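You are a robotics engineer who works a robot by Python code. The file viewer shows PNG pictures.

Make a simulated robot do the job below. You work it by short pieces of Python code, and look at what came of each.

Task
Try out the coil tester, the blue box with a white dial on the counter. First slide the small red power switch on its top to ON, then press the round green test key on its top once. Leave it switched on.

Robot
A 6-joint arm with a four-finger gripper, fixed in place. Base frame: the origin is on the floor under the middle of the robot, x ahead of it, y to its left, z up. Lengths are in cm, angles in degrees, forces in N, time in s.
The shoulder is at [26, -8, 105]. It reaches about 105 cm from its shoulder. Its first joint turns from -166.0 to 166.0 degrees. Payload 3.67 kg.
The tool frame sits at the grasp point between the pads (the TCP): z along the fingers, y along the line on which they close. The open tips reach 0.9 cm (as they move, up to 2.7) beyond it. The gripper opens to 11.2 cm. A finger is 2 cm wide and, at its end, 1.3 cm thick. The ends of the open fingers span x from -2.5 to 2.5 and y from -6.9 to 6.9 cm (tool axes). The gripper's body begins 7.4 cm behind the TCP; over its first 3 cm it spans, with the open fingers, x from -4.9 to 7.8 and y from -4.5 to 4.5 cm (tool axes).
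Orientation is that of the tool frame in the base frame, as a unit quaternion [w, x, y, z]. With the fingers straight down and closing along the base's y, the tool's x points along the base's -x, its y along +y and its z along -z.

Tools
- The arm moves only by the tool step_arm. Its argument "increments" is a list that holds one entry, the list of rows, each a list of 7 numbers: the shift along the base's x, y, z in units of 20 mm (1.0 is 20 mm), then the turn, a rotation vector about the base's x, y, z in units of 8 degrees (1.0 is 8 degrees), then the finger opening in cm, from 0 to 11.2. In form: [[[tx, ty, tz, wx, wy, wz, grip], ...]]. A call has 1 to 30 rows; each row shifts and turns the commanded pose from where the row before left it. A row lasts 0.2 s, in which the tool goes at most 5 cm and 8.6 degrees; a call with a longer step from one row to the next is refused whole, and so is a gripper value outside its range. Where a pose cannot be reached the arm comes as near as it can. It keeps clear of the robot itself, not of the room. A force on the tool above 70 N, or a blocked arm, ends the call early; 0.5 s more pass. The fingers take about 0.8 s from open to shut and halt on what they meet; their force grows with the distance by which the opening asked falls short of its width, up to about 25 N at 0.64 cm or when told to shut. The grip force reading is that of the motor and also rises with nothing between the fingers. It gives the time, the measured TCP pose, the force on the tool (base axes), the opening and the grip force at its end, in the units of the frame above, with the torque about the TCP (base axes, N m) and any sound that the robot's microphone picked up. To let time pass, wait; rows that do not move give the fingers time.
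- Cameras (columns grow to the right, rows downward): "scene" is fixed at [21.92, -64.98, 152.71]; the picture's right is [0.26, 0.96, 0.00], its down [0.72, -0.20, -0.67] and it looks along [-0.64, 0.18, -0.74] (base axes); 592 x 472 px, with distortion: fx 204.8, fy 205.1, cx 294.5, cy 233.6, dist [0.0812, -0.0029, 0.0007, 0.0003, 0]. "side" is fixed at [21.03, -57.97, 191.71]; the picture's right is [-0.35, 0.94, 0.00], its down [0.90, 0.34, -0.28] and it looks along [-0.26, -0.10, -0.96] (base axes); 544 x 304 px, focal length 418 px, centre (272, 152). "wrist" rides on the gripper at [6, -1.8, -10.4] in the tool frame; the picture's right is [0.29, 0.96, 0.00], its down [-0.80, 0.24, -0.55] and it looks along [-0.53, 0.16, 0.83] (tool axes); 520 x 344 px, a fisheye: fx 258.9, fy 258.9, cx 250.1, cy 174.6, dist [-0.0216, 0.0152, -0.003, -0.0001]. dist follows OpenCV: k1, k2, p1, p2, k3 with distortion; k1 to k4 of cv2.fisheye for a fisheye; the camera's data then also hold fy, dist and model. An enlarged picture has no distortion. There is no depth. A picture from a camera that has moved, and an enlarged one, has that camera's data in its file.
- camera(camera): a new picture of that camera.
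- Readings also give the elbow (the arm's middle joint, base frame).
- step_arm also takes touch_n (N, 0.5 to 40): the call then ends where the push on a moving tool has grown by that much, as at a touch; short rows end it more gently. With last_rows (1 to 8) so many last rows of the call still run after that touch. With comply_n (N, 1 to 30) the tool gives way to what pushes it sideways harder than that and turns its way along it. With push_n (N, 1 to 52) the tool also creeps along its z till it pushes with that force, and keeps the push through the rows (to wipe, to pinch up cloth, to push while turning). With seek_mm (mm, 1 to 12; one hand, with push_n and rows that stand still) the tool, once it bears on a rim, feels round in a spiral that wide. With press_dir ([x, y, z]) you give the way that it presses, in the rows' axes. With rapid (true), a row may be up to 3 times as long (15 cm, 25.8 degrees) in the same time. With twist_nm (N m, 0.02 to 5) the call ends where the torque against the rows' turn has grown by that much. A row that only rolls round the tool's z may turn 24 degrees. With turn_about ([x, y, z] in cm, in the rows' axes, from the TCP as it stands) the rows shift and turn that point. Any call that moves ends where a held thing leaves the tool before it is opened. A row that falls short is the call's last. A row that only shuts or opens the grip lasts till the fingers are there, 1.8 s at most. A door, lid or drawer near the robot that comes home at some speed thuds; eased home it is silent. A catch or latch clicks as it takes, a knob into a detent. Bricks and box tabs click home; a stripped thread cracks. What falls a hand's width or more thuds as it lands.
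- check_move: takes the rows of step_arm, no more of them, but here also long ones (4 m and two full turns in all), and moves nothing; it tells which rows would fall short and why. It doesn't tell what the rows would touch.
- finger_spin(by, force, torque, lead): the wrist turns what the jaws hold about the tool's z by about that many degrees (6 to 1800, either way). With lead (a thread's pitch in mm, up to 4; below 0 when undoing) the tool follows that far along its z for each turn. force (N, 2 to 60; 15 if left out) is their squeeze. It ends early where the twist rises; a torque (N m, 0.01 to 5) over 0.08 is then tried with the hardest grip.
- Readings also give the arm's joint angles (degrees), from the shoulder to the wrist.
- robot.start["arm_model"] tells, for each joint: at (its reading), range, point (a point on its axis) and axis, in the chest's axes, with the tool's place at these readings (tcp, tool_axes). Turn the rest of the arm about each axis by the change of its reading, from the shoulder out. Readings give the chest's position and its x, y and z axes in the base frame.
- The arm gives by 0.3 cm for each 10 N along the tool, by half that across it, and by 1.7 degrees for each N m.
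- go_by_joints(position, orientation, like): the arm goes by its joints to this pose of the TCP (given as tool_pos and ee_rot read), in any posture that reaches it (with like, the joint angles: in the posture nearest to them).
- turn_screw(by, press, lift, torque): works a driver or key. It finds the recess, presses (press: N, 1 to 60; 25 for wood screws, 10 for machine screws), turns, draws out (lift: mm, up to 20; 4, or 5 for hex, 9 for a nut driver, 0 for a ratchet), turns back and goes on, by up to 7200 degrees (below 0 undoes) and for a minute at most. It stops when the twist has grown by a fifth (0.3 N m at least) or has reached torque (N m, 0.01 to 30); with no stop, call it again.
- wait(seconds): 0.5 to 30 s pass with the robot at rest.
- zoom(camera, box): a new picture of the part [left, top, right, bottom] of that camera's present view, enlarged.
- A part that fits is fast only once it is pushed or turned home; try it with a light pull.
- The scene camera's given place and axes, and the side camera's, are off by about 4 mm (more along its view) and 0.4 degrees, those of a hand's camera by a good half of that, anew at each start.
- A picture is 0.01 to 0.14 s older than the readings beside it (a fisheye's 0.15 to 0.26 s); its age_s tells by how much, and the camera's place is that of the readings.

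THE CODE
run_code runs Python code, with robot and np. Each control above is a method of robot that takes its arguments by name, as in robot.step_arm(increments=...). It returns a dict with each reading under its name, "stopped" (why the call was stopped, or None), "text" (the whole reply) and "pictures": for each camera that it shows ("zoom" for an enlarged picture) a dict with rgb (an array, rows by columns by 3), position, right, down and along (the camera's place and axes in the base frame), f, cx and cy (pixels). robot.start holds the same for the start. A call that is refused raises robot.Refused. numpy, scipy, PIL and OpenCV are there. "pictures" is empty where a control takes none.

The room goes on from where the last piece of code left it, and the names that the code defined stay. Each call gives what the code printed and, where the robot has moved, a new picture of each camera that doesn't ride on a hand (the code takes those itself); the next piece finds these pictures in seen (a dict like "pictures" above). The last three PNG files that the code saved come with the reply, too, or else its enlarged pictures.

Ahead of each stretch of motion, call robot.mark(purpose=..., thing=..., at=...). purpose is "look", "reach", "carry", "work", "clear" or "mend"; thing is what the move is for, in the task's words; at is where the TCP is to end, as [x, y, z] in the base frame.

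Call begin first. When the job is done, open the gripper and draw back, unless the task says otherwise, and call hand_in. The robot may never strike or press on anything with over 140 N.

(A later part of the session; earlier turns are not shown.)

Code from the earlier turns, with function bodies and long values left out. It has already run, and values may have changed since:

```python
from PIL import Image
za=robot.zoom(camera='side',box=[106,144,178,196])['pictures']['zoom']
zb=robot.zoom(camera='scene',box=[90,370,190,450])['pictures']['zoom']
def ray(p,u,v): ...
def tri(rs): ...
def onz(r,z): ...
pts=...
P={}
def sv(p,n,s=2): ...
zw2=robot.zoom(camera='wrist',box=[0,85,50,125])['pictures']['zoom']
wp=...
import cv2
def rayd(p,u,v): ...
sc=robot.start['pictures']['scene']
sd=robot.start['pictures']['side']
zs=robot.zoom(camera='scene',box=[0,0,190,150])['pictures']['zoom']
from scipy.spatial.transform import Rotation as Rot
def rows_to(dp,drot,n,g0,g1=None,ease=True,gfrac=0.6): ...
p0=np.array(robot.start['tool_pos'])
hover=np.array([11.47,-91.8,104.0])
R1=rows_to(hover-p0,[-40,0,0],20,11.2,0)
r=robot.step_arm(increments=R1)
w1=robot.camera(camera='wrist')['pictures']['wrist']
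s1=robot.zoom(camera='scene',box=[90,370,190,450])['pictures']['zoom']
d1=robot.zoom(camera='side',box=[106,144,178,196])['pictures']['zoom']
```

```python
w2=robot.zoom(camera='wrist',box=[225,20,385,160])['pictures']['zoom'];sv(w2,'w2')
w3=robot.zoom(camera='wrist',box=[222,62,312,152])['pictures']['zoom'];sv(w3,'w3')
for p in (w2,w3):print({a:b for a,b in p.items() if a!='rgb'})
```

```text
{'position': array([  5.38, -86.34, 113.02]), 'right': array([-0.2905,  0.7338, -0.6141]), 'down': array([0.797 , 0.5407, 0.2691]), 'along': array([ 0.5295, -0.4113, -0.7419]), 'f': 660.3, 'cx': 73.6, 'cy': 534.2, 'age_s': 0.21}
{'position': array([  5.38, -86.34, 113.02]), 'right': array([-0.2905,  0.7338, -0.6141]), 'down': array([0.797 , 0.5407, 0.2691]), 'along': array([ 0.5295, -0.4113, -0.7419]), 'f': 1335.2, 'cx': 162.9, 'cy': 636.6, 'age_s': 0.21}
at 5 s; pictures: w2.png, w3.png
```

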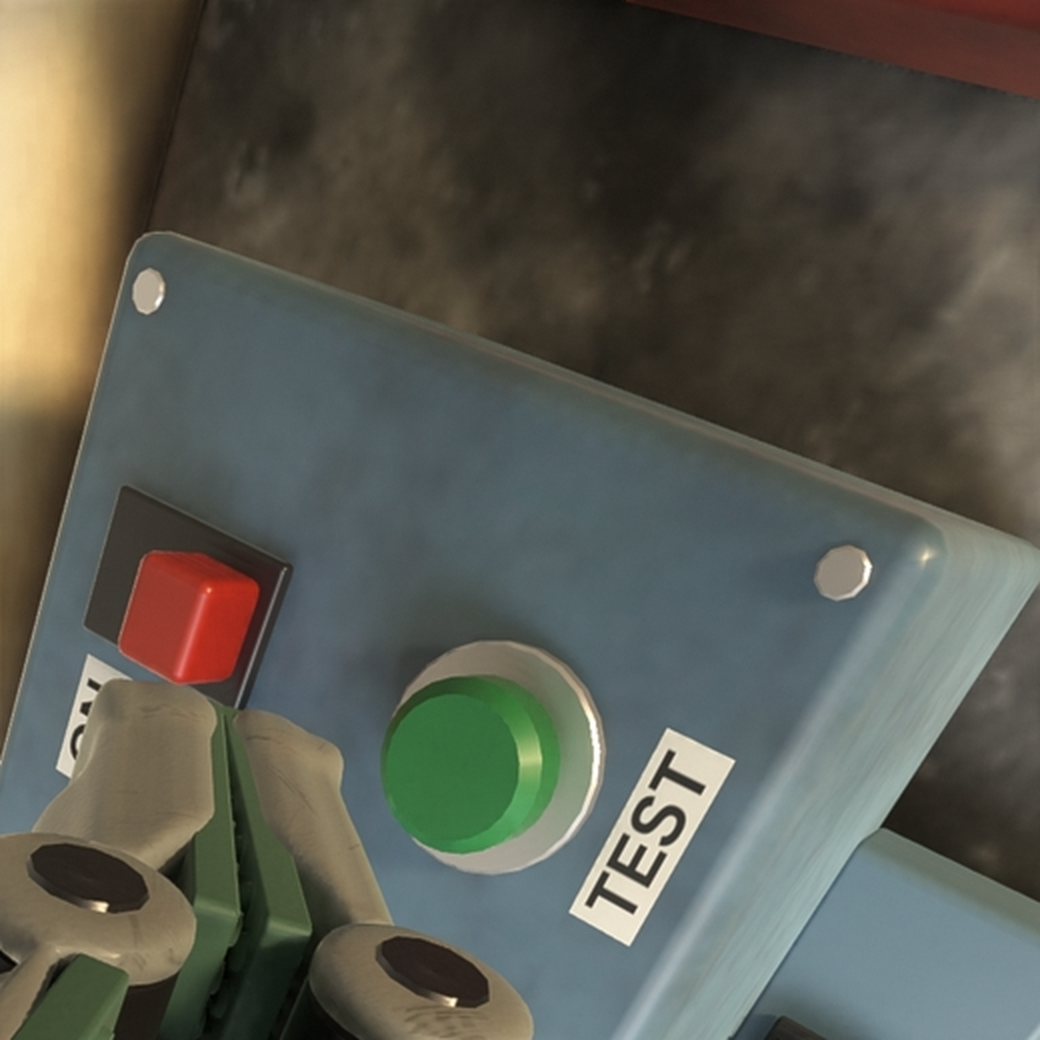

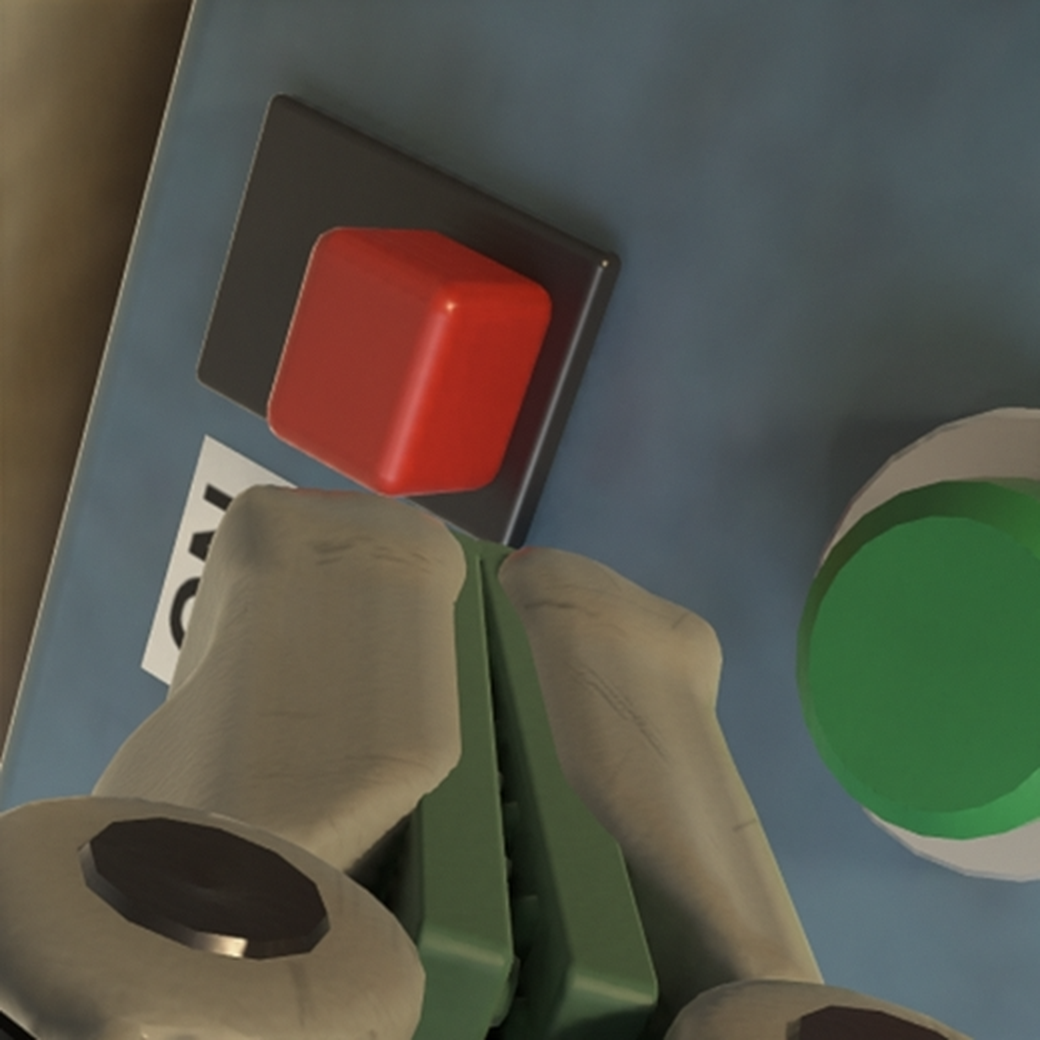

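```python
w2p={'screw1':(148,291),'screw2':(842,572),'lab1':(88,654),'t1':(668,728),'t2':(735,761),'t3':(630,946),'t4':(569,911),'pl1':(124,486),'pl2':(290,566),'pl4':(85,626),'green':(453,765),'r1':(150,552),'r2':(208,587),'r3':(176,680),'r4':(119,646)}
Q={}
for k,c in w2p.items():
    a,b=pts[k]
    rw=ray(w2,c[0]/2,c[1]/2)
    rs=[ray(za,a[0]/2,a[1]/2),ray(zb,b[0]/2,b[1]/2)]+[rw]*4
    x2=None
    if k in wp:
        r0=ray(zw2,wp[k][0]/2,wp[k][1]/2);rs+= [r0]*2; x2=tri([r0,rw])
    x,e=tri(rs);Q[k]=x;print(k,x.round(2),e[:3],e[-1],None if x2 is None else (x2[0].round(2),x2[1]), onz(rw,96.35).round(2))
def TR(r):
    q=r['ee_rot'];return np.array(r['tool_pos']),Rot.from_quat([*q[1:],q[0]]).as_matrix()
T,M=TR(r)
for n,q in {'padtip':(481,542),'lowcorner':(712,625),'lowin':(545,549),'upcorner':(245,490),'upin':(420,505),'padback':(510,960)}.items():
    o,d=ray(w3,q[0]/2,q[1]/2);o=M.T@(o-T);d=M.T@d
    print(n,[(o+d*(x-o[0])/d[0]).round(2) for x in (2.5,2.4,2.3)])
print(o)
for q in ((480,186),(433,280),(410,334),(361,428)):
    print(onz(ray(d1,q[0]/2,q[1]/2),102.9).round(2))
```

```text
screw1 [   6.5  -100.08   96.3 ] [0.47, 0.01, 0.15] 0.13 (array([  6.42, -99.56,  96.77]), [0.07, 0.07]) [  6.49 -99.84  96.35]
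screw2 [  6.47 -89.64  96.61] [0.44, 0.07, 0.09] 0.07 (array([  6.47, -89.55,  96.61]), [0.0, 0.0]) [  6.48 -89.61  96.35]
lab1 [ 11.53 -99.48  96.09] [0.46, 0.06, 0.12] 0.12 None [ 11.48 -99.15  96.35]
t1 [  8.67 -90.52  96.58] [0.44, 0.07, 0.1] 0.06 (array([  8.65, -90.4 ,  96.63]), [0.01, 0.01]) [  8.7  -90.47  96.35]
t2 [  8.67 -89.65  96.54] [0.43, 0.07, 0.09] 0.05 (array([  8.65, -89.55,  96.57]), [0.0, 0.0]) [  8.7  -89.6   96.35]
t3 [ 11.24 -89.64  96.56] [0.45, 0.08, 0.1] 0.09 (array([ 11.22, -89.52,  96.62]), [0.05, 0.05]) [ 11.26 -89.59  96.35]
t4 [ 11.23 -90.53  96.57] [0.45, 0.08, 0.11] 0.09 (array([ 11.2 , -90.4 ,  96.67]), [0.06, 0.06]) [ 11.25 -90.49  96.35]
pl1 [  8.96 -99.43  96.5 ] [0.5, 0.02, 0.16] 0.13 (array([  8.78, -98.76,  97.12]), [0.03, 0.03]) [  8.97 -99.34  96.35]
pl2 [  8.93 -96.26  96.5 ] [0.52, 0.04, 0.14] 0.06 (array([  8.83, -95.91,  96.83]), [0.02, 0.02]) [  8.95 -96.18  96.35]
pl4 [ 11.1  -99.58  96.23] [0.47, 0.05, 0.12] 0.12 None [ 11.11 -99.35  96.35]
green [  9.94 -92.41  97.68] [0.49, 0.09, 0.14] 0.04 (array([  9.85, -92.18,  97.91]), [0.01, 0.01]) [ 10.3  -92.78  96.35]
r1 [  9.32 -97.69  97.8 ] [0.48, 0.08, 0.17] 0.14 (array([  9.11, -97.02,  98.44]), [0.0, 0.0]) [  9.65 -98.54  96.35]
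r2 [  9.33 -96.55  97.85] [0.51, 0.04, 0.14] 0.08 (array([  9.21, -96.13,  98.24]), [0.01, 0.01]) [  9.71 -97.37  96.35]
r3 [ 10.65 -96.58  97.85] [0.49, 0.04, 0.14] 0.07 (array([ 10.48, -96.14,  98.27]), [0.01, 0.01]) [ 11.15 -97.41  96.35]
r4 [ 10.66 -97.74  97.8 ] [0.48, 0.04, 0.16] 0.12 (array([ 10.4 , -97.08,  98.44]), [0.01, 0.01]) [ 11.12 -98.61  96.35]
padtip [array([2.5 , 0.16, 1.46]), array([2.4 , 0.21, 1.79]), array([2.3 , 0.26, 2.12])]
lowcorner [array([2.5 , 1.24, 1.27]), array([2.4 , 1.32, 1.59]), array([2.3 , 1.4 , 1.92])]
lowin [array([2.5 , 0.48, 1.64]), array([2.4 , 0.54, 1.98]), array([2.3 , 0.6 , 2.32])]
upcorner [array([ 2.5 , -0.93,  1.19]), array([ 2.4 , -0.91,  1.51]), array([ 2.3 , -0.89,  1.84])]
upin [array([ 2.5 , -0.12,  1.73]), array([ 2.4 , -0.08,  2.07]), array([ 2.3 , -0.03,  2.41])]
padback [array([ 2.5 ,  0.05, -2.71]), array([ 2.4 ,  0.1 , -2.49]), array([ 2.3 ,  0.14, -2.27])]
[  6.01        -1.61988052 -10.28316037]
[  8.91 -94.36 102.9 ]
[ 10.87 -94.39 102.9 ]
[ 11.96 -94.34 102.9 ]
[ 13.9 -94.4 102.9]
at 5 s; pictures: none, as the robot has not moved
```

```python
w0=robot.start['pictures']['wrist'];T0,M0=TR(robot.start)
def toolray(p,u,v,M):
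    o,d=rayd(p,u,v);return np.array([6,-1.8,-10.4]),M.T@d
for X in (2.5,2.7):
    print('X',X)
    for n,(p,q,Mx) in {'baseL':(w0,(139,254),M0),'baseR':(w0,(399,288),M0),'knL open':(w0,(62,119),M0),'knR open':(w0,(429,212),M0),'knL shut':(w1,(238.5,137.5),M),'knR shut':(w1,(305.5,155),M),'padtipL open':(w0,(147,87),M0),'padtipR open':(w0,(369,151),M0),'padtip shut':(w1,(265.5,105),M)}.items():
        o,d=toolray(p,*q,Mx);print(n,(o+d*(X-o[0])/d[0]).round(2))
sv(w0,'w0',3)
```

```text
X 2.5
baseL [ 2.5  -2.6  -8.01]
baseR [ 2.5   2.68 -7.95]
knL open [ 2.5  -6.53 -4.47]
knR open [ 2.5   6.44 -4.42]
knL shut [ 2.5  -1.13 -2.93]
knR shut [ 2.5   1.23 -2.83]
padtipL open [ 2.5  -5.22 -0.29]
padtipR open [ 2.5   5.15 -0.37]
padtip shut [2.5  0.02 1.44]
X 2.7
baseL [ 2.7  -2.55 -8.14]
baseR [ 2.7   2.42 -8.09]
knL open [ 2.7  -6.26 -4.81]
knR open [ 2.7   5.97 -4.76]
knL shut [ 2.7  -1.17 -3.35]
knR shut [ 2.7   1.05 -3.26]
padtipL open [ 2.7  -5.03 -0.87]
padtipR open [ 2.7   4.75 -0.95]
padtip shut [ 2.7  -0.08  0.76]
at 5 s; pictures: w0.png
```

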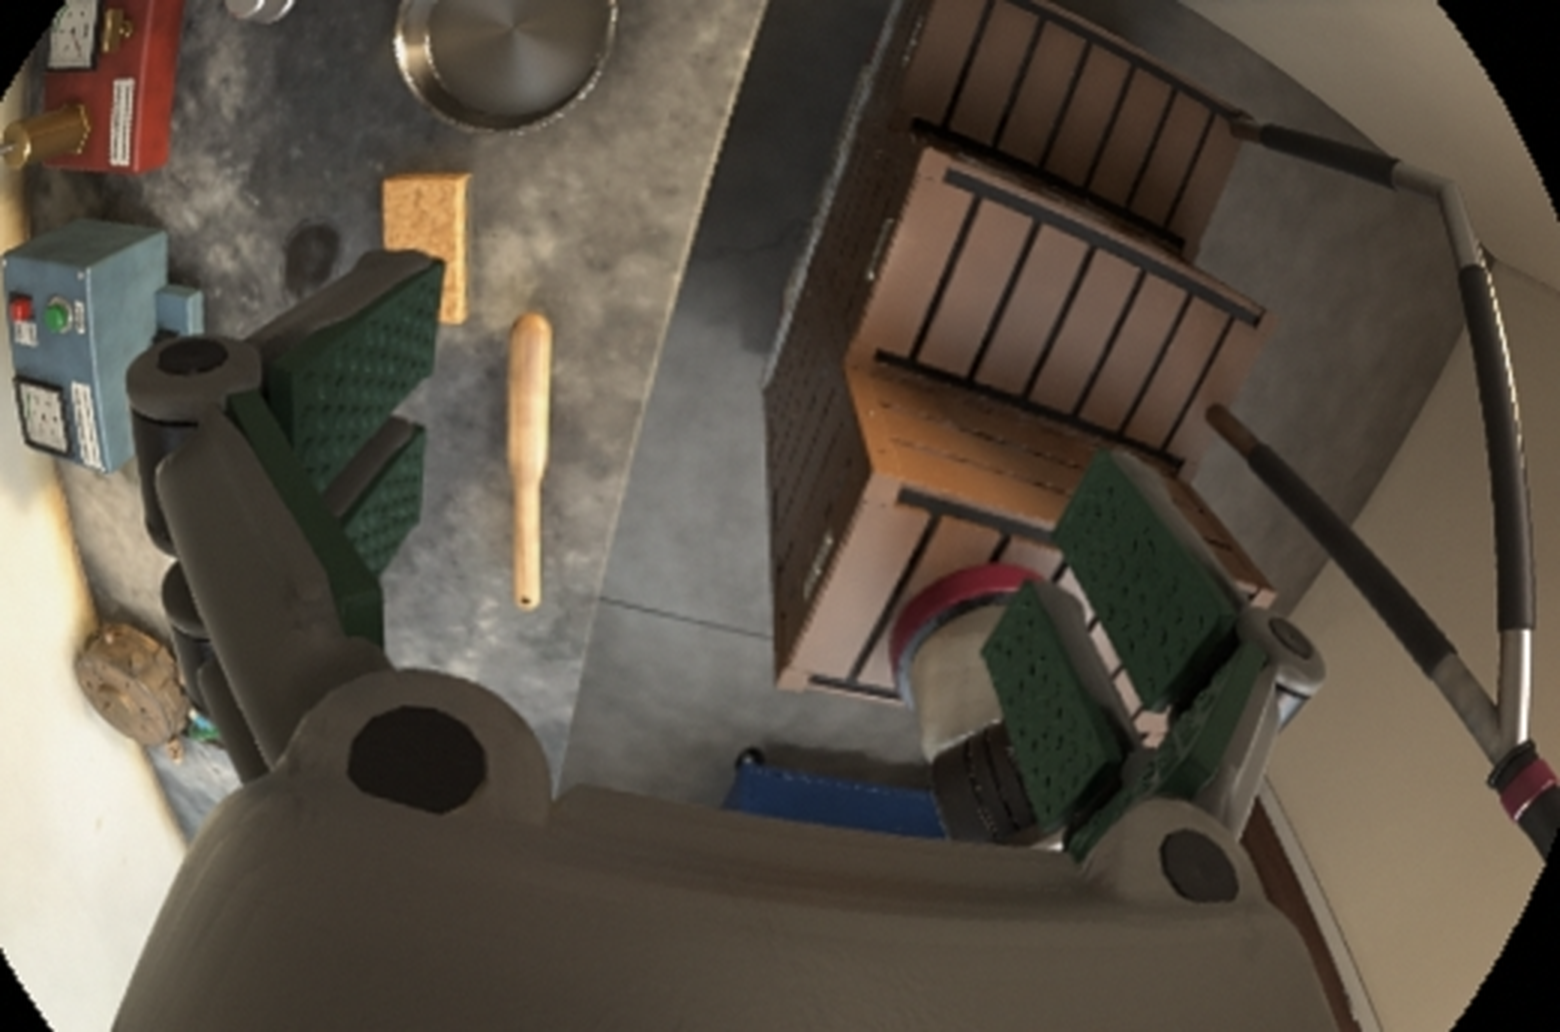

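```python
cmd=hover.copy();pre=np.array([11.5,-94.35,99.75])
robot.mark(purpose='reach',thing='red power switch',at=pre.tolist())
r=robot.step_arm(increments=rows_to(pre-cmd,[0,0,0],8,0),touch_n=5);print(r['text']);cmd=pre.copy()
w4=robot.zoom(camera='wrist',box=[205,50,365,190])['pictures']['zoom'];sv(w4,'w4')
print({a:b for a,b in w4.items() if a!='rgb'})
d2=robot.zoom(camera='side',box=[106,144,178,196])['pictures']['zoom'];sv(d2,'d2')
```

```text
time: 7.8
tool_pos: [11.41, -94.17, 99.84]
ee_rot: [0.0, 0.0, 0.94, -0.341]
wrist_force: [-0.8, -0.2, 0.1]
moment: [0.01, 0.01, 0.01]
gripper_width: 0.0
finger_force: 19.8
joint angles: [96.3, 51.3, 0.0, 59.0, 8.0, 30.1, -101.8]
elbow: [22.03, -43.49, 128.71]
joints allow a turn about the tool's z of: [270.0, -70.0]
chest position: [26.12, -0.23, 104.93]
chest axes: [[1.0, 0.0, -0.0009], [0.0, 1.0, 0.0025], [0.0009, -0.0025, 1.0]]
{'position': array([  5.43, -88.9 , 108.8 ]), 'right': array([-0.2902,  0.734 , -0.6141]), 'down': array([0.7976, 0.54  , 0.2686]), 'along': array([ 0.5287, -0.4119, -0.7422]), 'f': 725.1, 'cx': 139.1, 'cy': 443.0, 'age_s': 0.223}
at 8 s; pictures: scene, side, w4.png, d2.png
```

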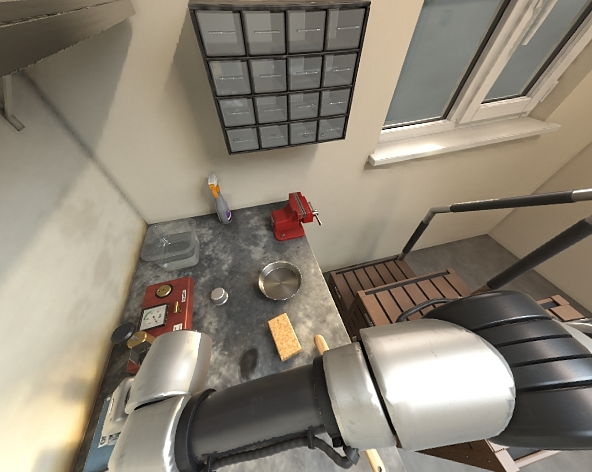

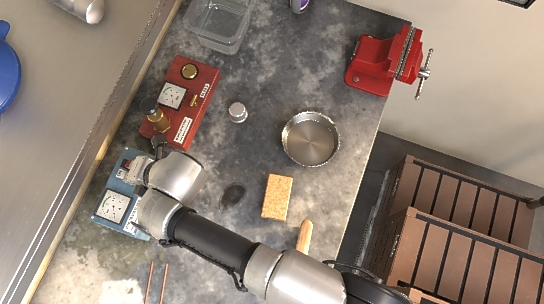

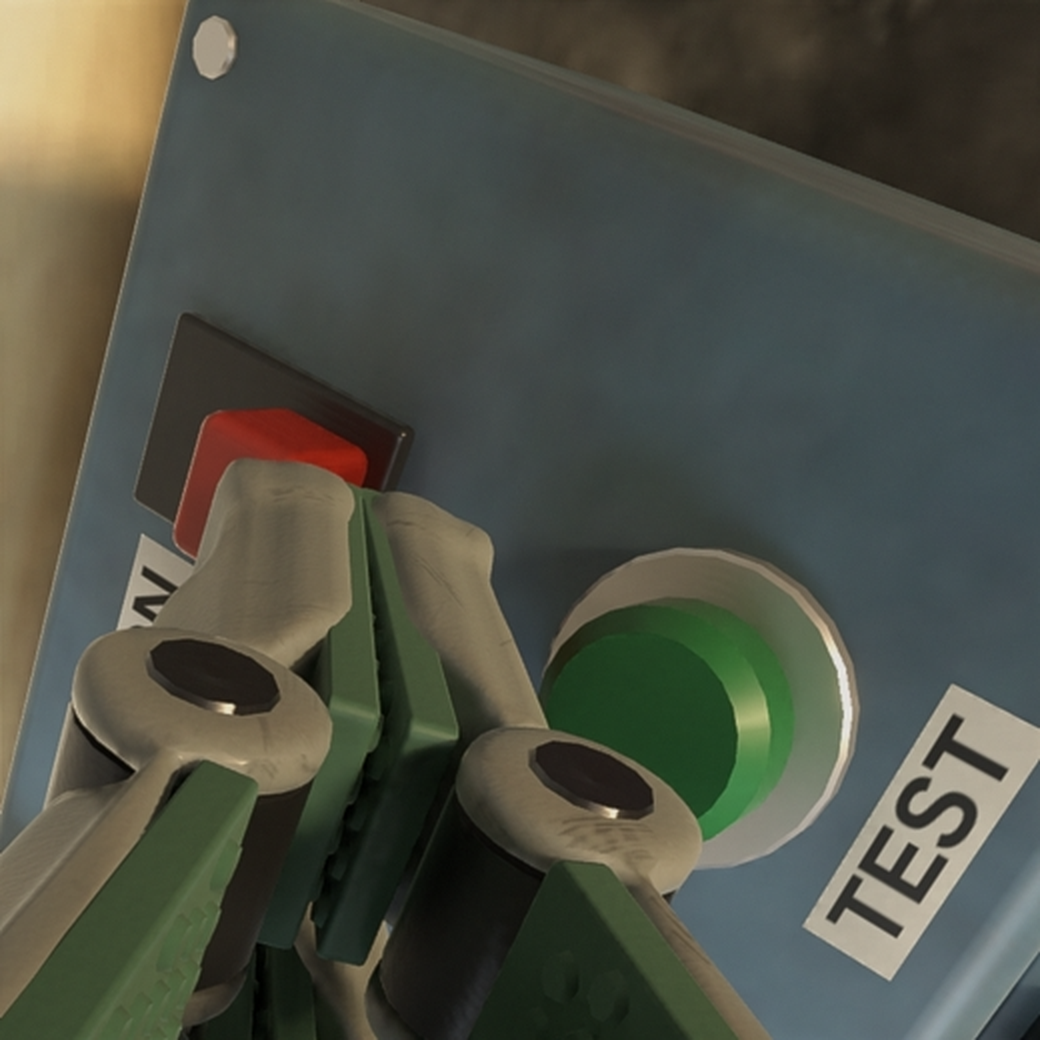

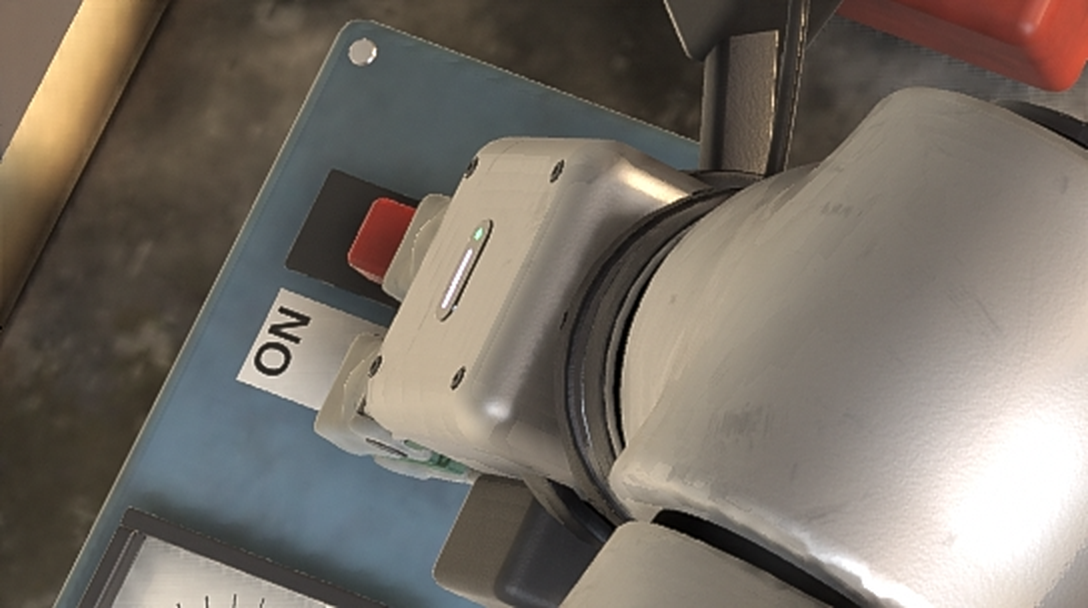

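```python
w4p={'screw1':(213,47),'t1':(953,684),'t3':(891,981),'t4':(803,927),'pl1':(184,313),'pl2':(413,428),'pl4':(135,497),'lab1':(142,534),'r1':(209,413)}
for k,c in w4p.items():
    rr=ray(w4,c[0]/2,c[1]/2)
    x,e=tri([rr,ray(w2,w2p[k][0]/2,w2p[k][1]/2)]);print(k,x.round(2),e,onz(rr,Q[k][2]).round(2),Q[k].round(2))
for n,q in {'padtip':(365,489),'low':(488,535),'up':(235,463)}.items():
    o,d=ray(w4,q[0]/2,q[1]/2);T,M=TR(r)
    s=(2.45-(M.T@(o-T))[2])/(M.T@d)[2];print(n,(o+s*d).round(2))
```

```text
screw1 [   6.58 -100.23   95.83] [0.06, 0.06] [  6.58 -99.78  96.3 ] [   6.5  -100.08   96.3 ]
t1 [  8.87 -90.67  95.67] [0.05, 0.05] [  8.67 -90.57  96.58] [  8.67 -90.52  96.58]
t3 [ 11.57 -89.77  95.55] [0.04, 0.04] [ 11.13 -89.73  96.56] [ 11.24 -89.64  96.56]
t4 [ 11.49 -90.66  95.74] [0.03, 0.03] [ 11.13 -90.57  96.57] [ 11.23 -90.53  96.57]
pl1 [  8.97 -99.23  96.44] [0.04, 0.04] [  8.97 -99.14  96.5 ] [  8.96 -99.43  96.5 ]
pl2 [  8.92 -96.09  96.48] [0.02, 0.02] [  8.91 -96.06  96.5 ] [  8.93 -96.26  96.5 ]
pl4 [ 11.17 -99.45  96.19] [0.02, 0.02] [ 11.16 -99.39  96.23] [ 11.1  -99.58  96.23]
lab1 [ 11.62 -99.39  95.99] [0.03, 0.03] [ 11.57 -99.28  96.09] [ 11.53 -99.48  96.09]
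r1 [  9.21 -97.26  98.08] [0.01, 0.01] [  9.31 -97.46  97.8 ] [  9.32 -97.69  97.8 ]
padtip [  9.21 -95.55  97.8 ]
low [  9.29 -94.63  97.03]
up [  9.32 -96.45  98.55]
at 8 s; pictures: none, as the robot has not moved
```

```python
robot.mark(purpose='work',thing='red power switch',at=[11.45,-96.4,99.75])
rows=[[0,-0.1,-0.025,0,0,0,0]]*3+[[0,-0.075,0,0,0,0,0]]*8+[[0,-0.05,0,0,0,0,0]]*5
r=robot.step_arm(increments=[rows],touch_n=9);print(r['text'])
w5=robot.zoom(camera='wrist',box=[205,50,365,190])['pictures']['zoom'];sv(w5,'w5')
d3=robot.zoom(camera='side',box=[106,144,178,196])['pictures']['zoom'];sv(d3,'d3')
```

```text
time: 11.5
tool_pos: [11.33, -96.49, 99.69]
ee_rot: [-0.002, 0.0, 0.94, -0.34]
wrist_force: [0.4, 3.0, 0.3]
moment: [0.09, -0.04, -0.02]
gripper_width: 0.0
finger_force: 17.3
joint angles: [96.1, 55.6, 0.0, 50.7, 6.9, 34.1, -100.4]
elbow: [22.02, -45.0, 125.74]
joints allow a turn about the tool's z of: [270.0, -70.0]
chest position: [26.13, -0.22, 104.93]
chest axes: [[1.0, 0.0, -0.0009], [0.0, 1.0, 0.0024], [0.0009, -0.0024, 1.0]]
at 11 s; pictures: scene, side, w5.png, d3.png
```

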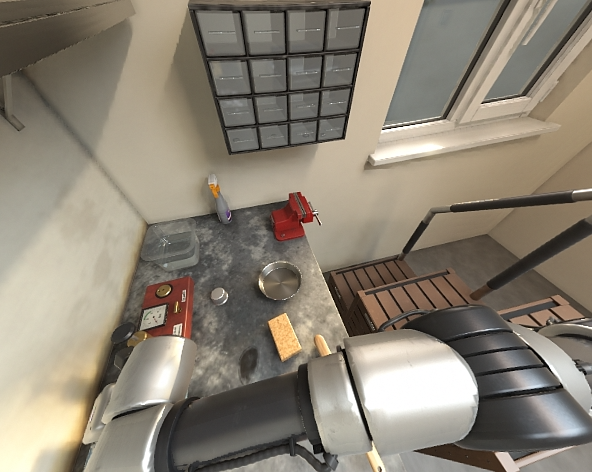

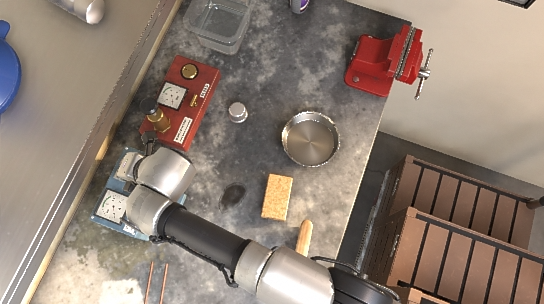

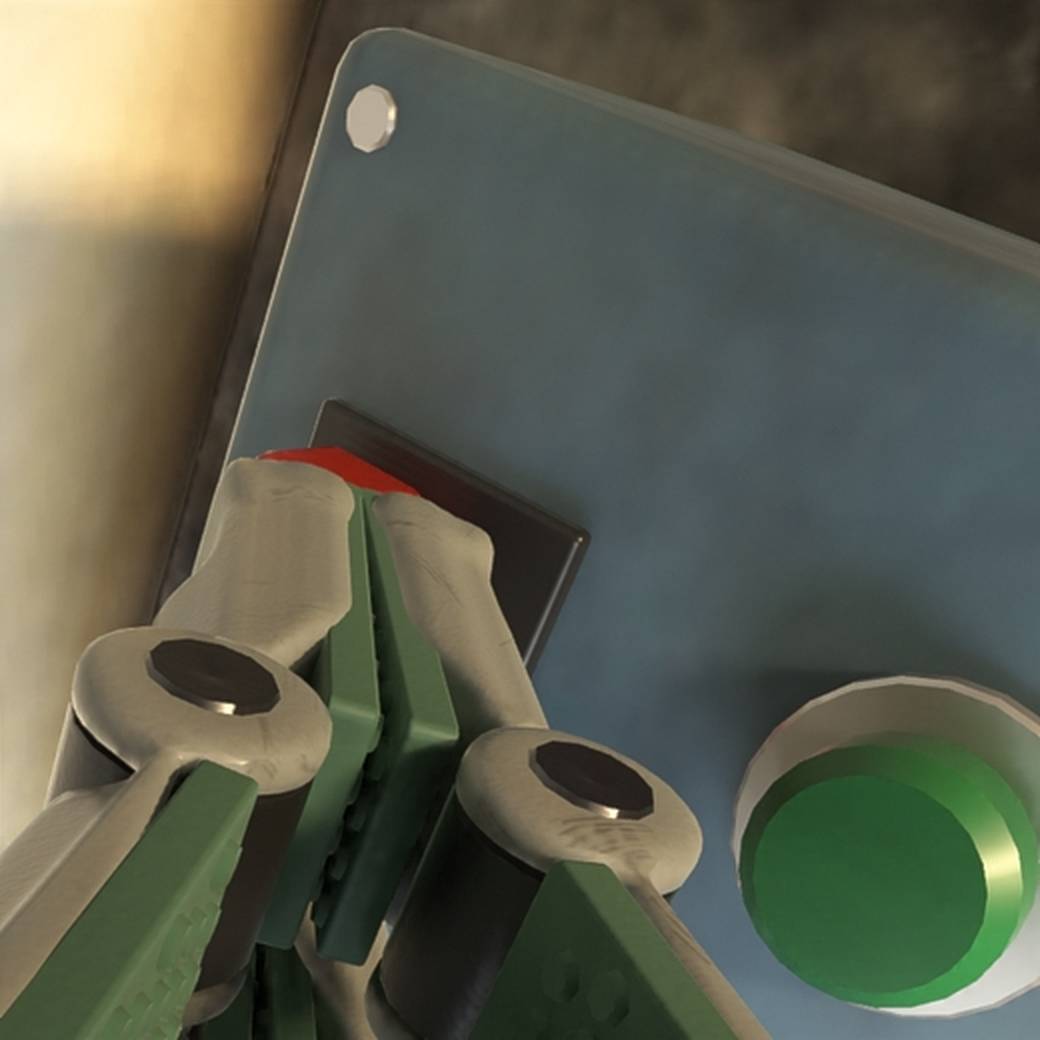

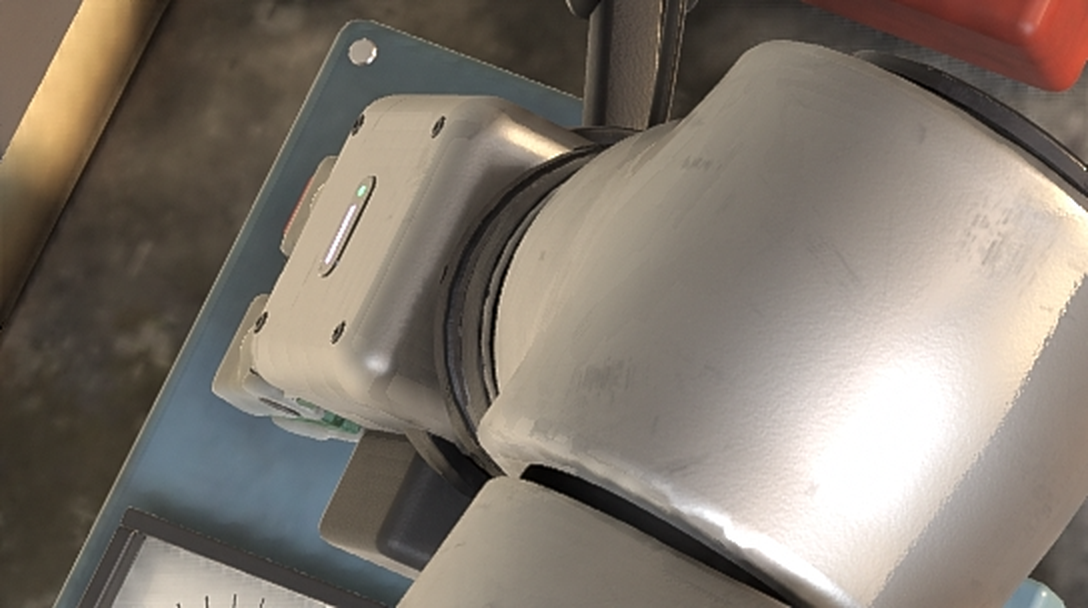

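```python
for n,p,qs in (('before',w4,[(184,313),(283,408),(366,452),(413,428)]),('after',w5,[(329,399),(334,447),(590,535)])):
    print(n,[onz(ray(p,q[0]/2,q[1]/2),96.5).round(2) for q in qs])
print(onz(ray(za,349/2,259/2),97.8),onz(ray(d3,283/2,234/2),97.8))
for z in (97.5,97.7,97.9):print('green',onz(ray(w5,869/2,883/2),z).round(2),onz(ray(w2,453/2,765/2),z).round(2))
```

```text
before [array([  8.97, -99.14,  96.5 ]), array([  9.34, -97.58,  96.5 ]), array([  9.33, -96.47,  96.5 ]), array([  8.91, -96.05,  96.5 ])]
after [array([  9.08, -99.51,  96.5 ]), array([  9.48, -99.28,  96.5 ]), array([  9.05, -96.38,  96.5 ])]
[ 10.48322423 -98.22765361  97.8       ] [ 10.48005447 -99.68240647  97.8       ]
green [ 10.13 -92.64  97.5 ] [  9.96 -92.34  97.5 ]
green [ 10.05 -92.62  97.7 ] [  9.9  -92.26  97.7 ]
green [  9.97 -92.59  97.9 ] [  9.84 -92.18  97.9 ]
at 11 s; pictures: none, as the robot has not moved
```

```python
cmd=np.array([11.5,-96.65,99.6])
wps=np.array([(0,0),(0.25,0.2),(0.85,0.75),(1.75,1.45),(2.8,1.95),(3.7,2.05),(4.3,1.9),(4.5,1.7)])
rows=[[0,float(a/2),float(b/2),0,0,0,0] for a,b in np.diff(wps,axis=0)]
cmd+=[0,4.5,1.7]
robot.mark(purpose='reach',thing='green test key',at=cmd.tolist())
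r=robot.step_arm(increments=[rows]);print(r['text'])
w6=robot.zoom(camera='wrist',box=[165,25,335,175])['pictures']['zoom'];sv(w6,'w6')
d4=robot.zoom(camera='side',box=[106,144,178,196])['pictures']['zoom'];sv(d4,'d4')
```

```text
time: 13.2
tool_pos: [11.43, -91.95, 101.43]
ee_rot: [-0.002, -0.001, 0.94, -0.341]
wrist_force: [-0.8, 0.1, -0.7]
moment: [0.0, 0.0, -0.01]
gripper_width: 0.0
finger_force: 20.0
joint angles: [96.5, 47.0, 0.0, 64.9, 8.6, 28.5, -102.6]
elbow: [22.3, -41.39, 131.0]
joints allow a turn about the tool's z of: [270.0, -70.0]
chest position: [26.12, -0.22, 104.93]
chest axes: [[1.0, 0.0, -0.0009], [0.0, 1.0, 0.0024], [0.0009, -0.0024, 1.0]]
at 13 s; pictures: scene, side, w6.png, d4.png
```

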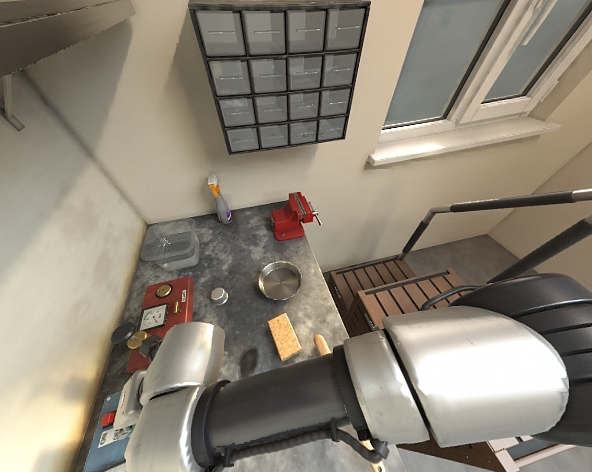

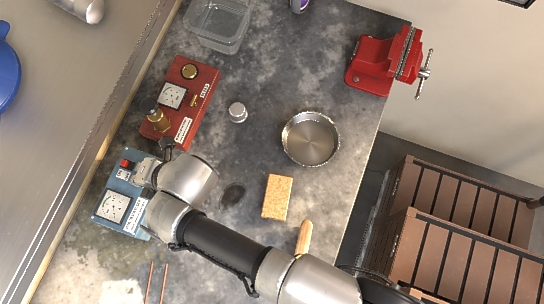

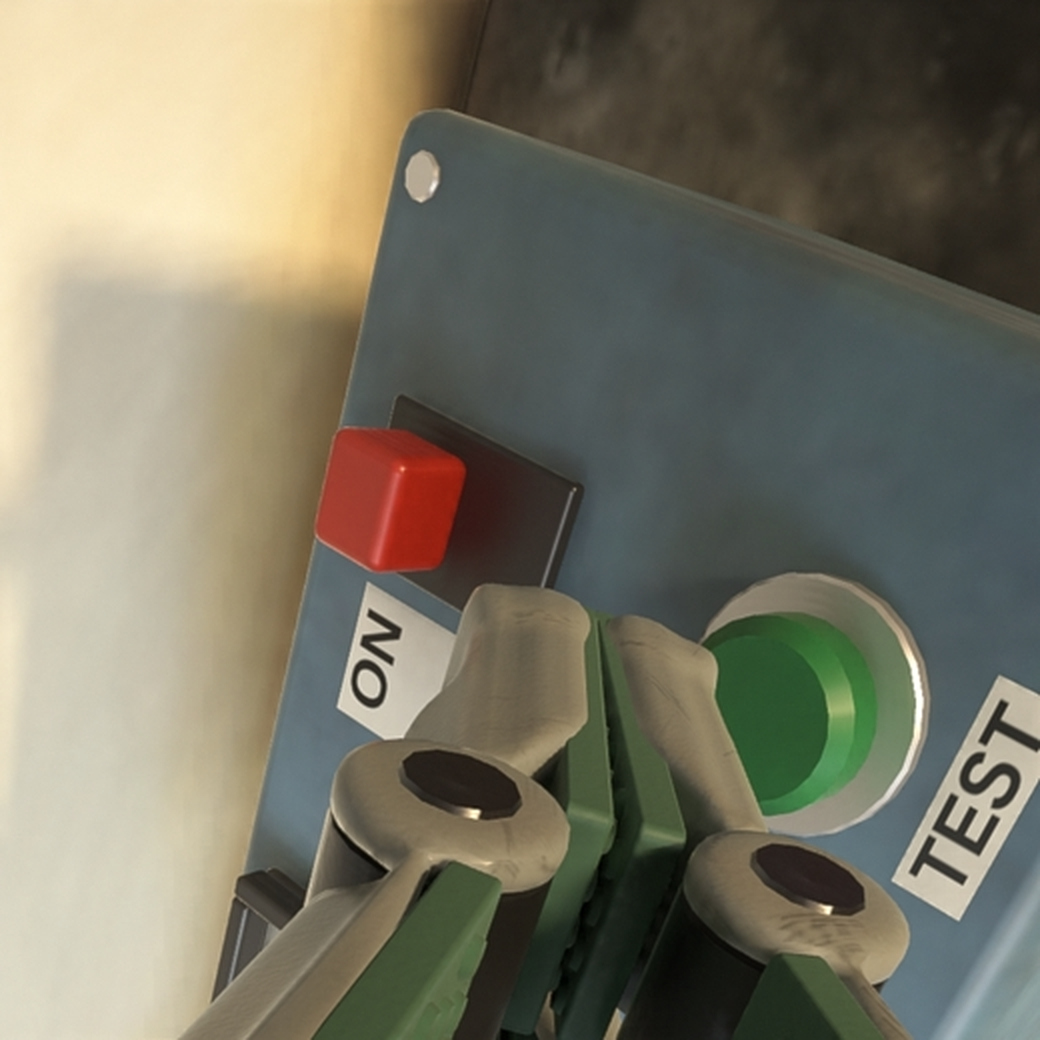

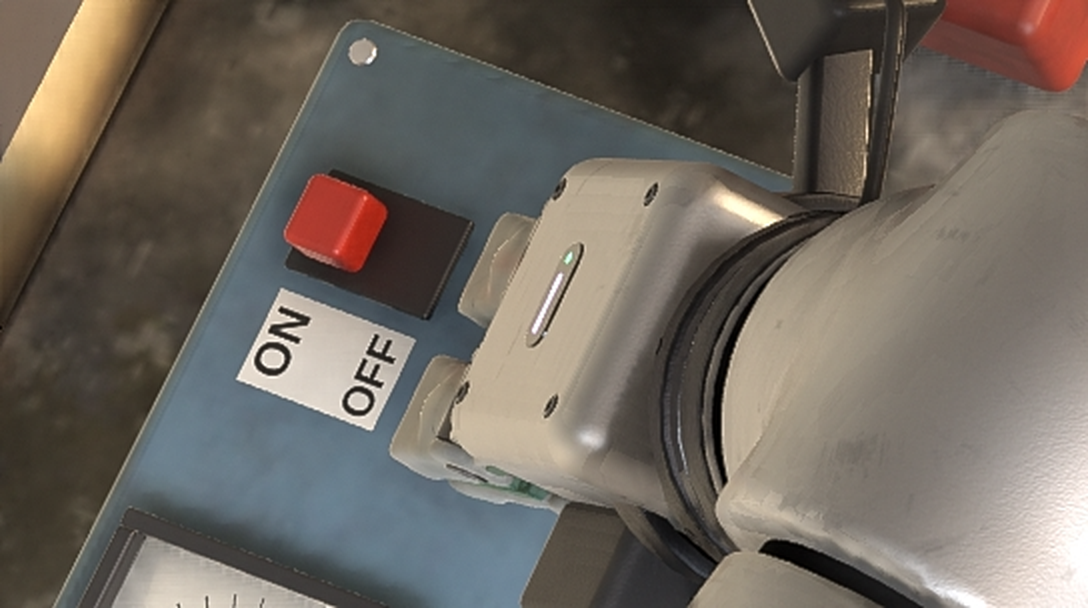

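```python
print('key',onz(ray(w6,757/2,718/2),97.7))
robot.mark(purpose='work',thing='green test key',at=[11.45,-92.0,99.8])
rows=[[0,0,-0.15,0,0,0,0]]*2+[[0,0,-0.075,0,0,0,0]]*6+[[0,0,-0.05,0,0,0,0]]*8
r=robot.step_arm(increments=[rows],touch_n=9);print(r['text'])
w7=robot.zoom(camera='wrist',box=[165,25,335,175])['pictures']['zoom'];sv(w7,'w7')
```

```text
key [  9.93607091 -92.12179874  97.7       ]
time: 16.5
tool_pos: [11.44, -91.94, 99.55]
ee_rot: [-0.003, -0.001, 0.939, -0.344]
wrist_force: [0.2, -0.9, 7.7]
moment: [-0.12, 0.11, 0.0]
gripper_width: 0.0
finger_force: 19.5
joint angles: [96.4, 48.0, 0.0, 66.0, 9.0, 26.1, -103.3]
elbow: [22.39, -41.87, 130.22]
joints allow a turn about the tool's z of: [270.0, -70.0]
chest position: [26.12, -0.18, 104.93]
chest axes: [[1.0, 0.0, -0.0009], [0.0, 1.0, 0.002], [0.0009, -0.002, 1.0]]
heard: click
at 17 s; pictures: scene, side, w7.png
```

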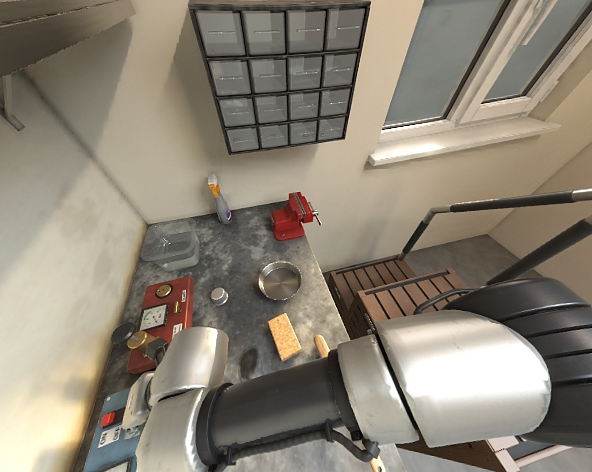

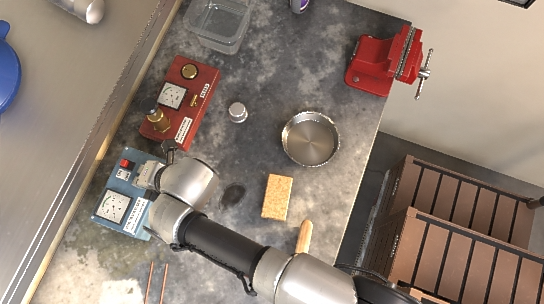

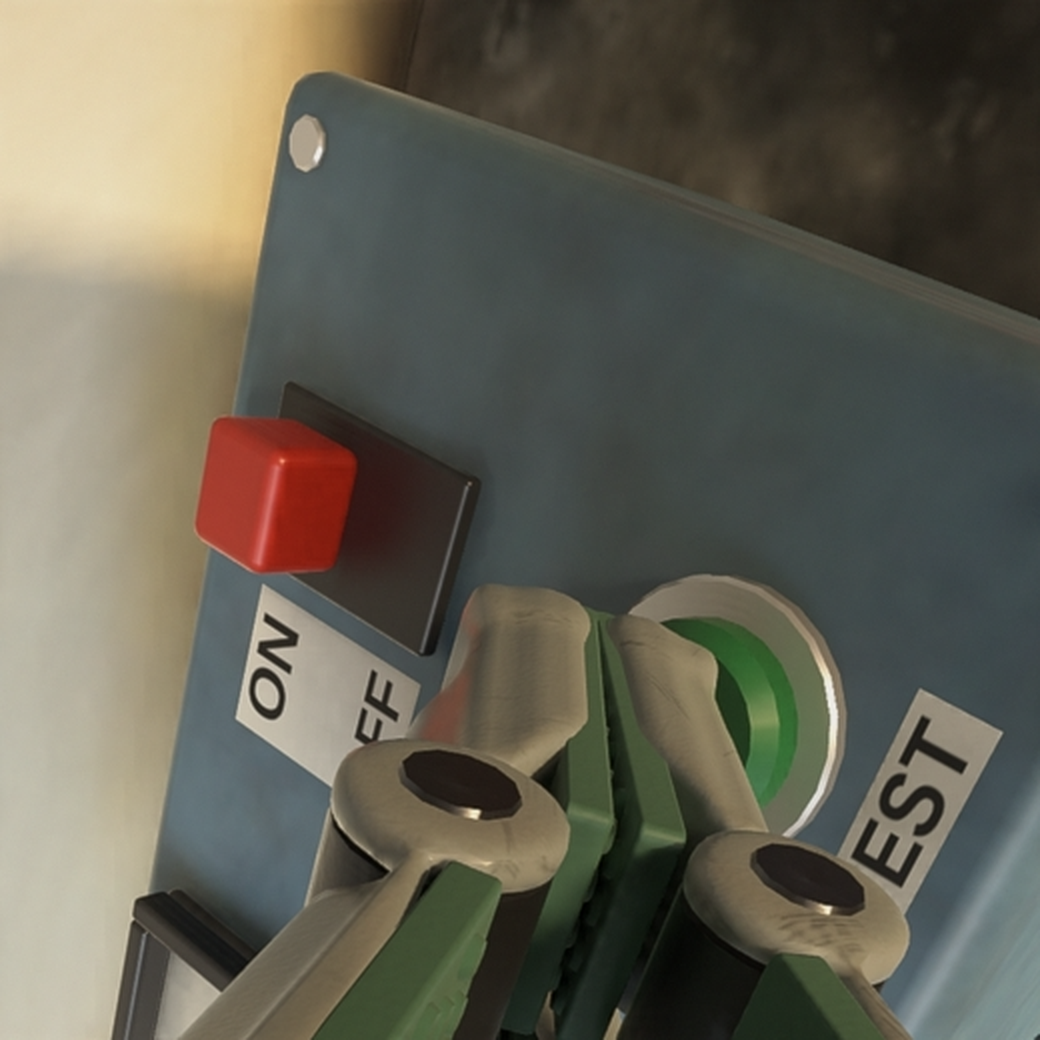

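```python
def circ(p,qs,z):
    X=np.array([onz(ray(p,q[0]/2,q[1]/2),z)[:2] for q in qs])
    s=np.linalg.lstsq(np.c_[2*X,np.ones(len(X))],(X**2).sum(1),rcond=None)[0]
    return s[:2],np.sqrt(s[2]+s[0]**2+s[1]**2)
for n,p,ring,edge in (('up',w6,[(705,637),(750,585),(800,572),(860,590),(915,650),(930,710),(910,775),(860,820),(800,835)],[(828,720),(855,712),(877,708)]),('down',w7,[(632,612),(670,583),(715,574),(780,598),(830,665),(846,730),(830,790),(795,834)],[(749,730),(778,722),(797,718)])):
    c,rad=circ(p,ring,96.8);print(n,c,rad)
    for q in edge:print('  ',[(z,float(np.linalg.norm(onz(ray(p,q[0]/2,q[1]/2),z)[:2]-c).round(2))) for z in (96.8,97.0,97.2,97.4,97.6,97.8)])
w8=robot.zoom(camera='wrist',box=[262,90,322,150])['pictures']['zoom'];sv(w8,'w8')
```

```text
up [  9.90413793 -92.0751637 ] 1.43015799794537
   [(96.8, 0.35), (97.0, 0.43), (97.2, 0.52), (97.4, 0.61), (97.6, 0.71), (97.8, 0.8)]
   [(96.8, 0.64), (97.0, 0.73), (97.2, 0.82), (97.4, 0.91), (97.6, 1.0), (97.8, 1.09)]
   [(96.8, 0.88), (97.0, 0.97), (97.2, 1.06), (97.4, 1.15), (97.6, 1.24), (97.8, 1.33)]
down [  9.94400449 -92.22539987] 1.4184458752209748
   [(96.8, 0.43), (97.0, 0.54), (97.2, 0.65), (97.4, 0.76), (97.6, 0.87), (97.8, 0.98)]
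   [(96.8, 0.74), (97.0, 0.85), (97.2, 0.96), (97.4, 1.06), (97.6, 1.17), (97.8, 1.28)]
   [(96.8, 0.95), (97.0, 1.05), (97.2, 1.15), (97.4, 1.26), (97.6, 1.36), (97.8, 1.46)]
at 17 s; pictures: w8.png
```

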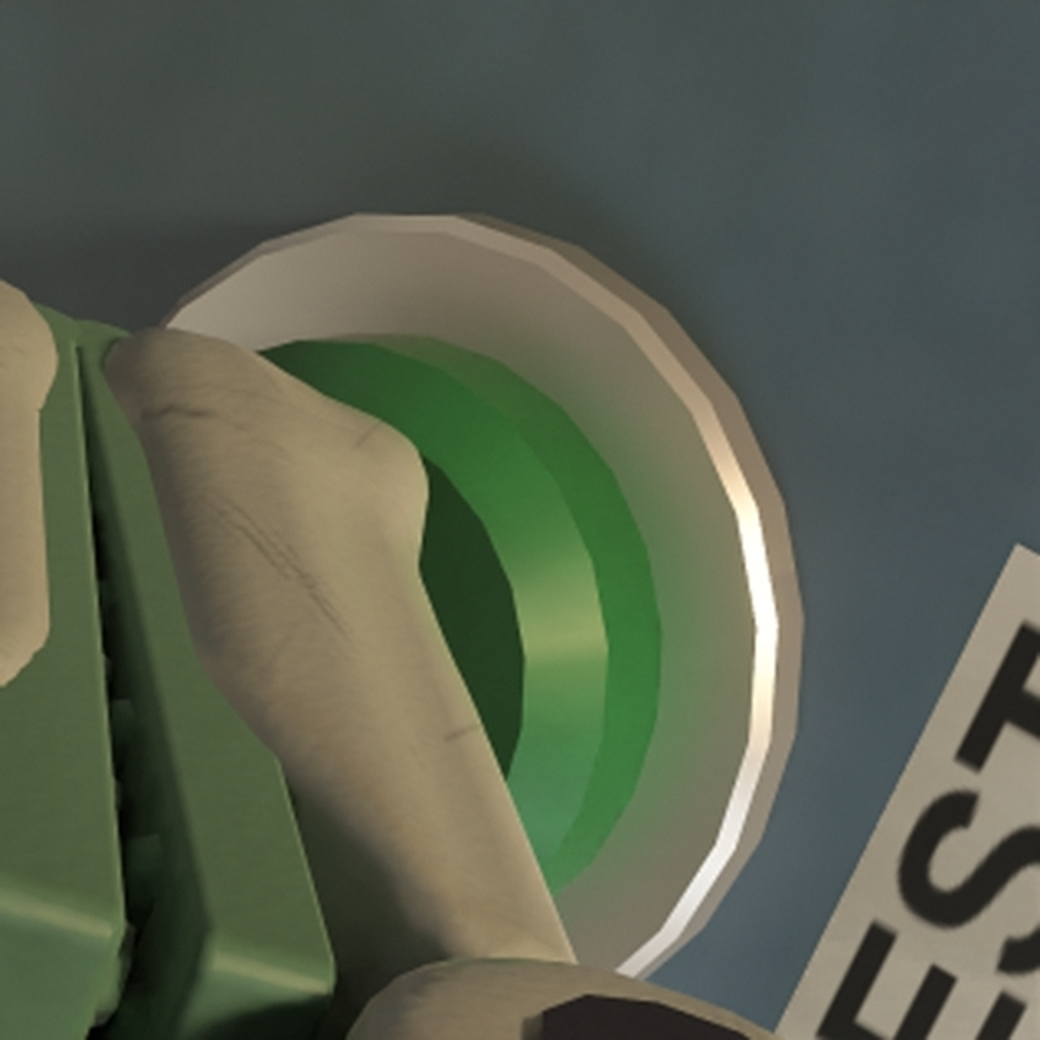

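```python
def wall(p,top,bot):
    b=onz(ray(p,bot[0]/2,bot[1]/2),96.8)
    x,e=tri([(b,np.array([0,0,1.])),ray(p,top[0]/2,top[1]/2)]);return round(x[2]-96.8,2),e
print('w4',wall(w4,(770,716),(793,712)),'w6',wall(w6,(855,712),(877,708)),'w2',wall(w2,(542,760),(559,757)),'w8',wall(w8,(608,652),(661,640)))
print(w6['position'],w7['position'],w8['position'])
im=Image.fromarray(w6['rgb']).crop((320,260,490,430)).resize((1020,1020),Image.LANCZOS);im.save('c6.png')
d5=robot.zoom(camera='side',box=[85,140,195,250])['pictures']['zoom'];sv(d5,'d5')
```

```text
w4 (np.float64(0.46), [0.03, 0.03]) w6 (np.float64(0.53), [0.01, 0.01]) w2 (np.float64(0.53), [0.01, 0.01]) w8 (np.float64(0.37), [0.0, 0.0])
[  5.4  -86.68 110.39] [  5.52 -86.74 108.5 ] [  5.52 -86.74 108.5 ]
at 17 s; pictures: c6.png, d5.png
```

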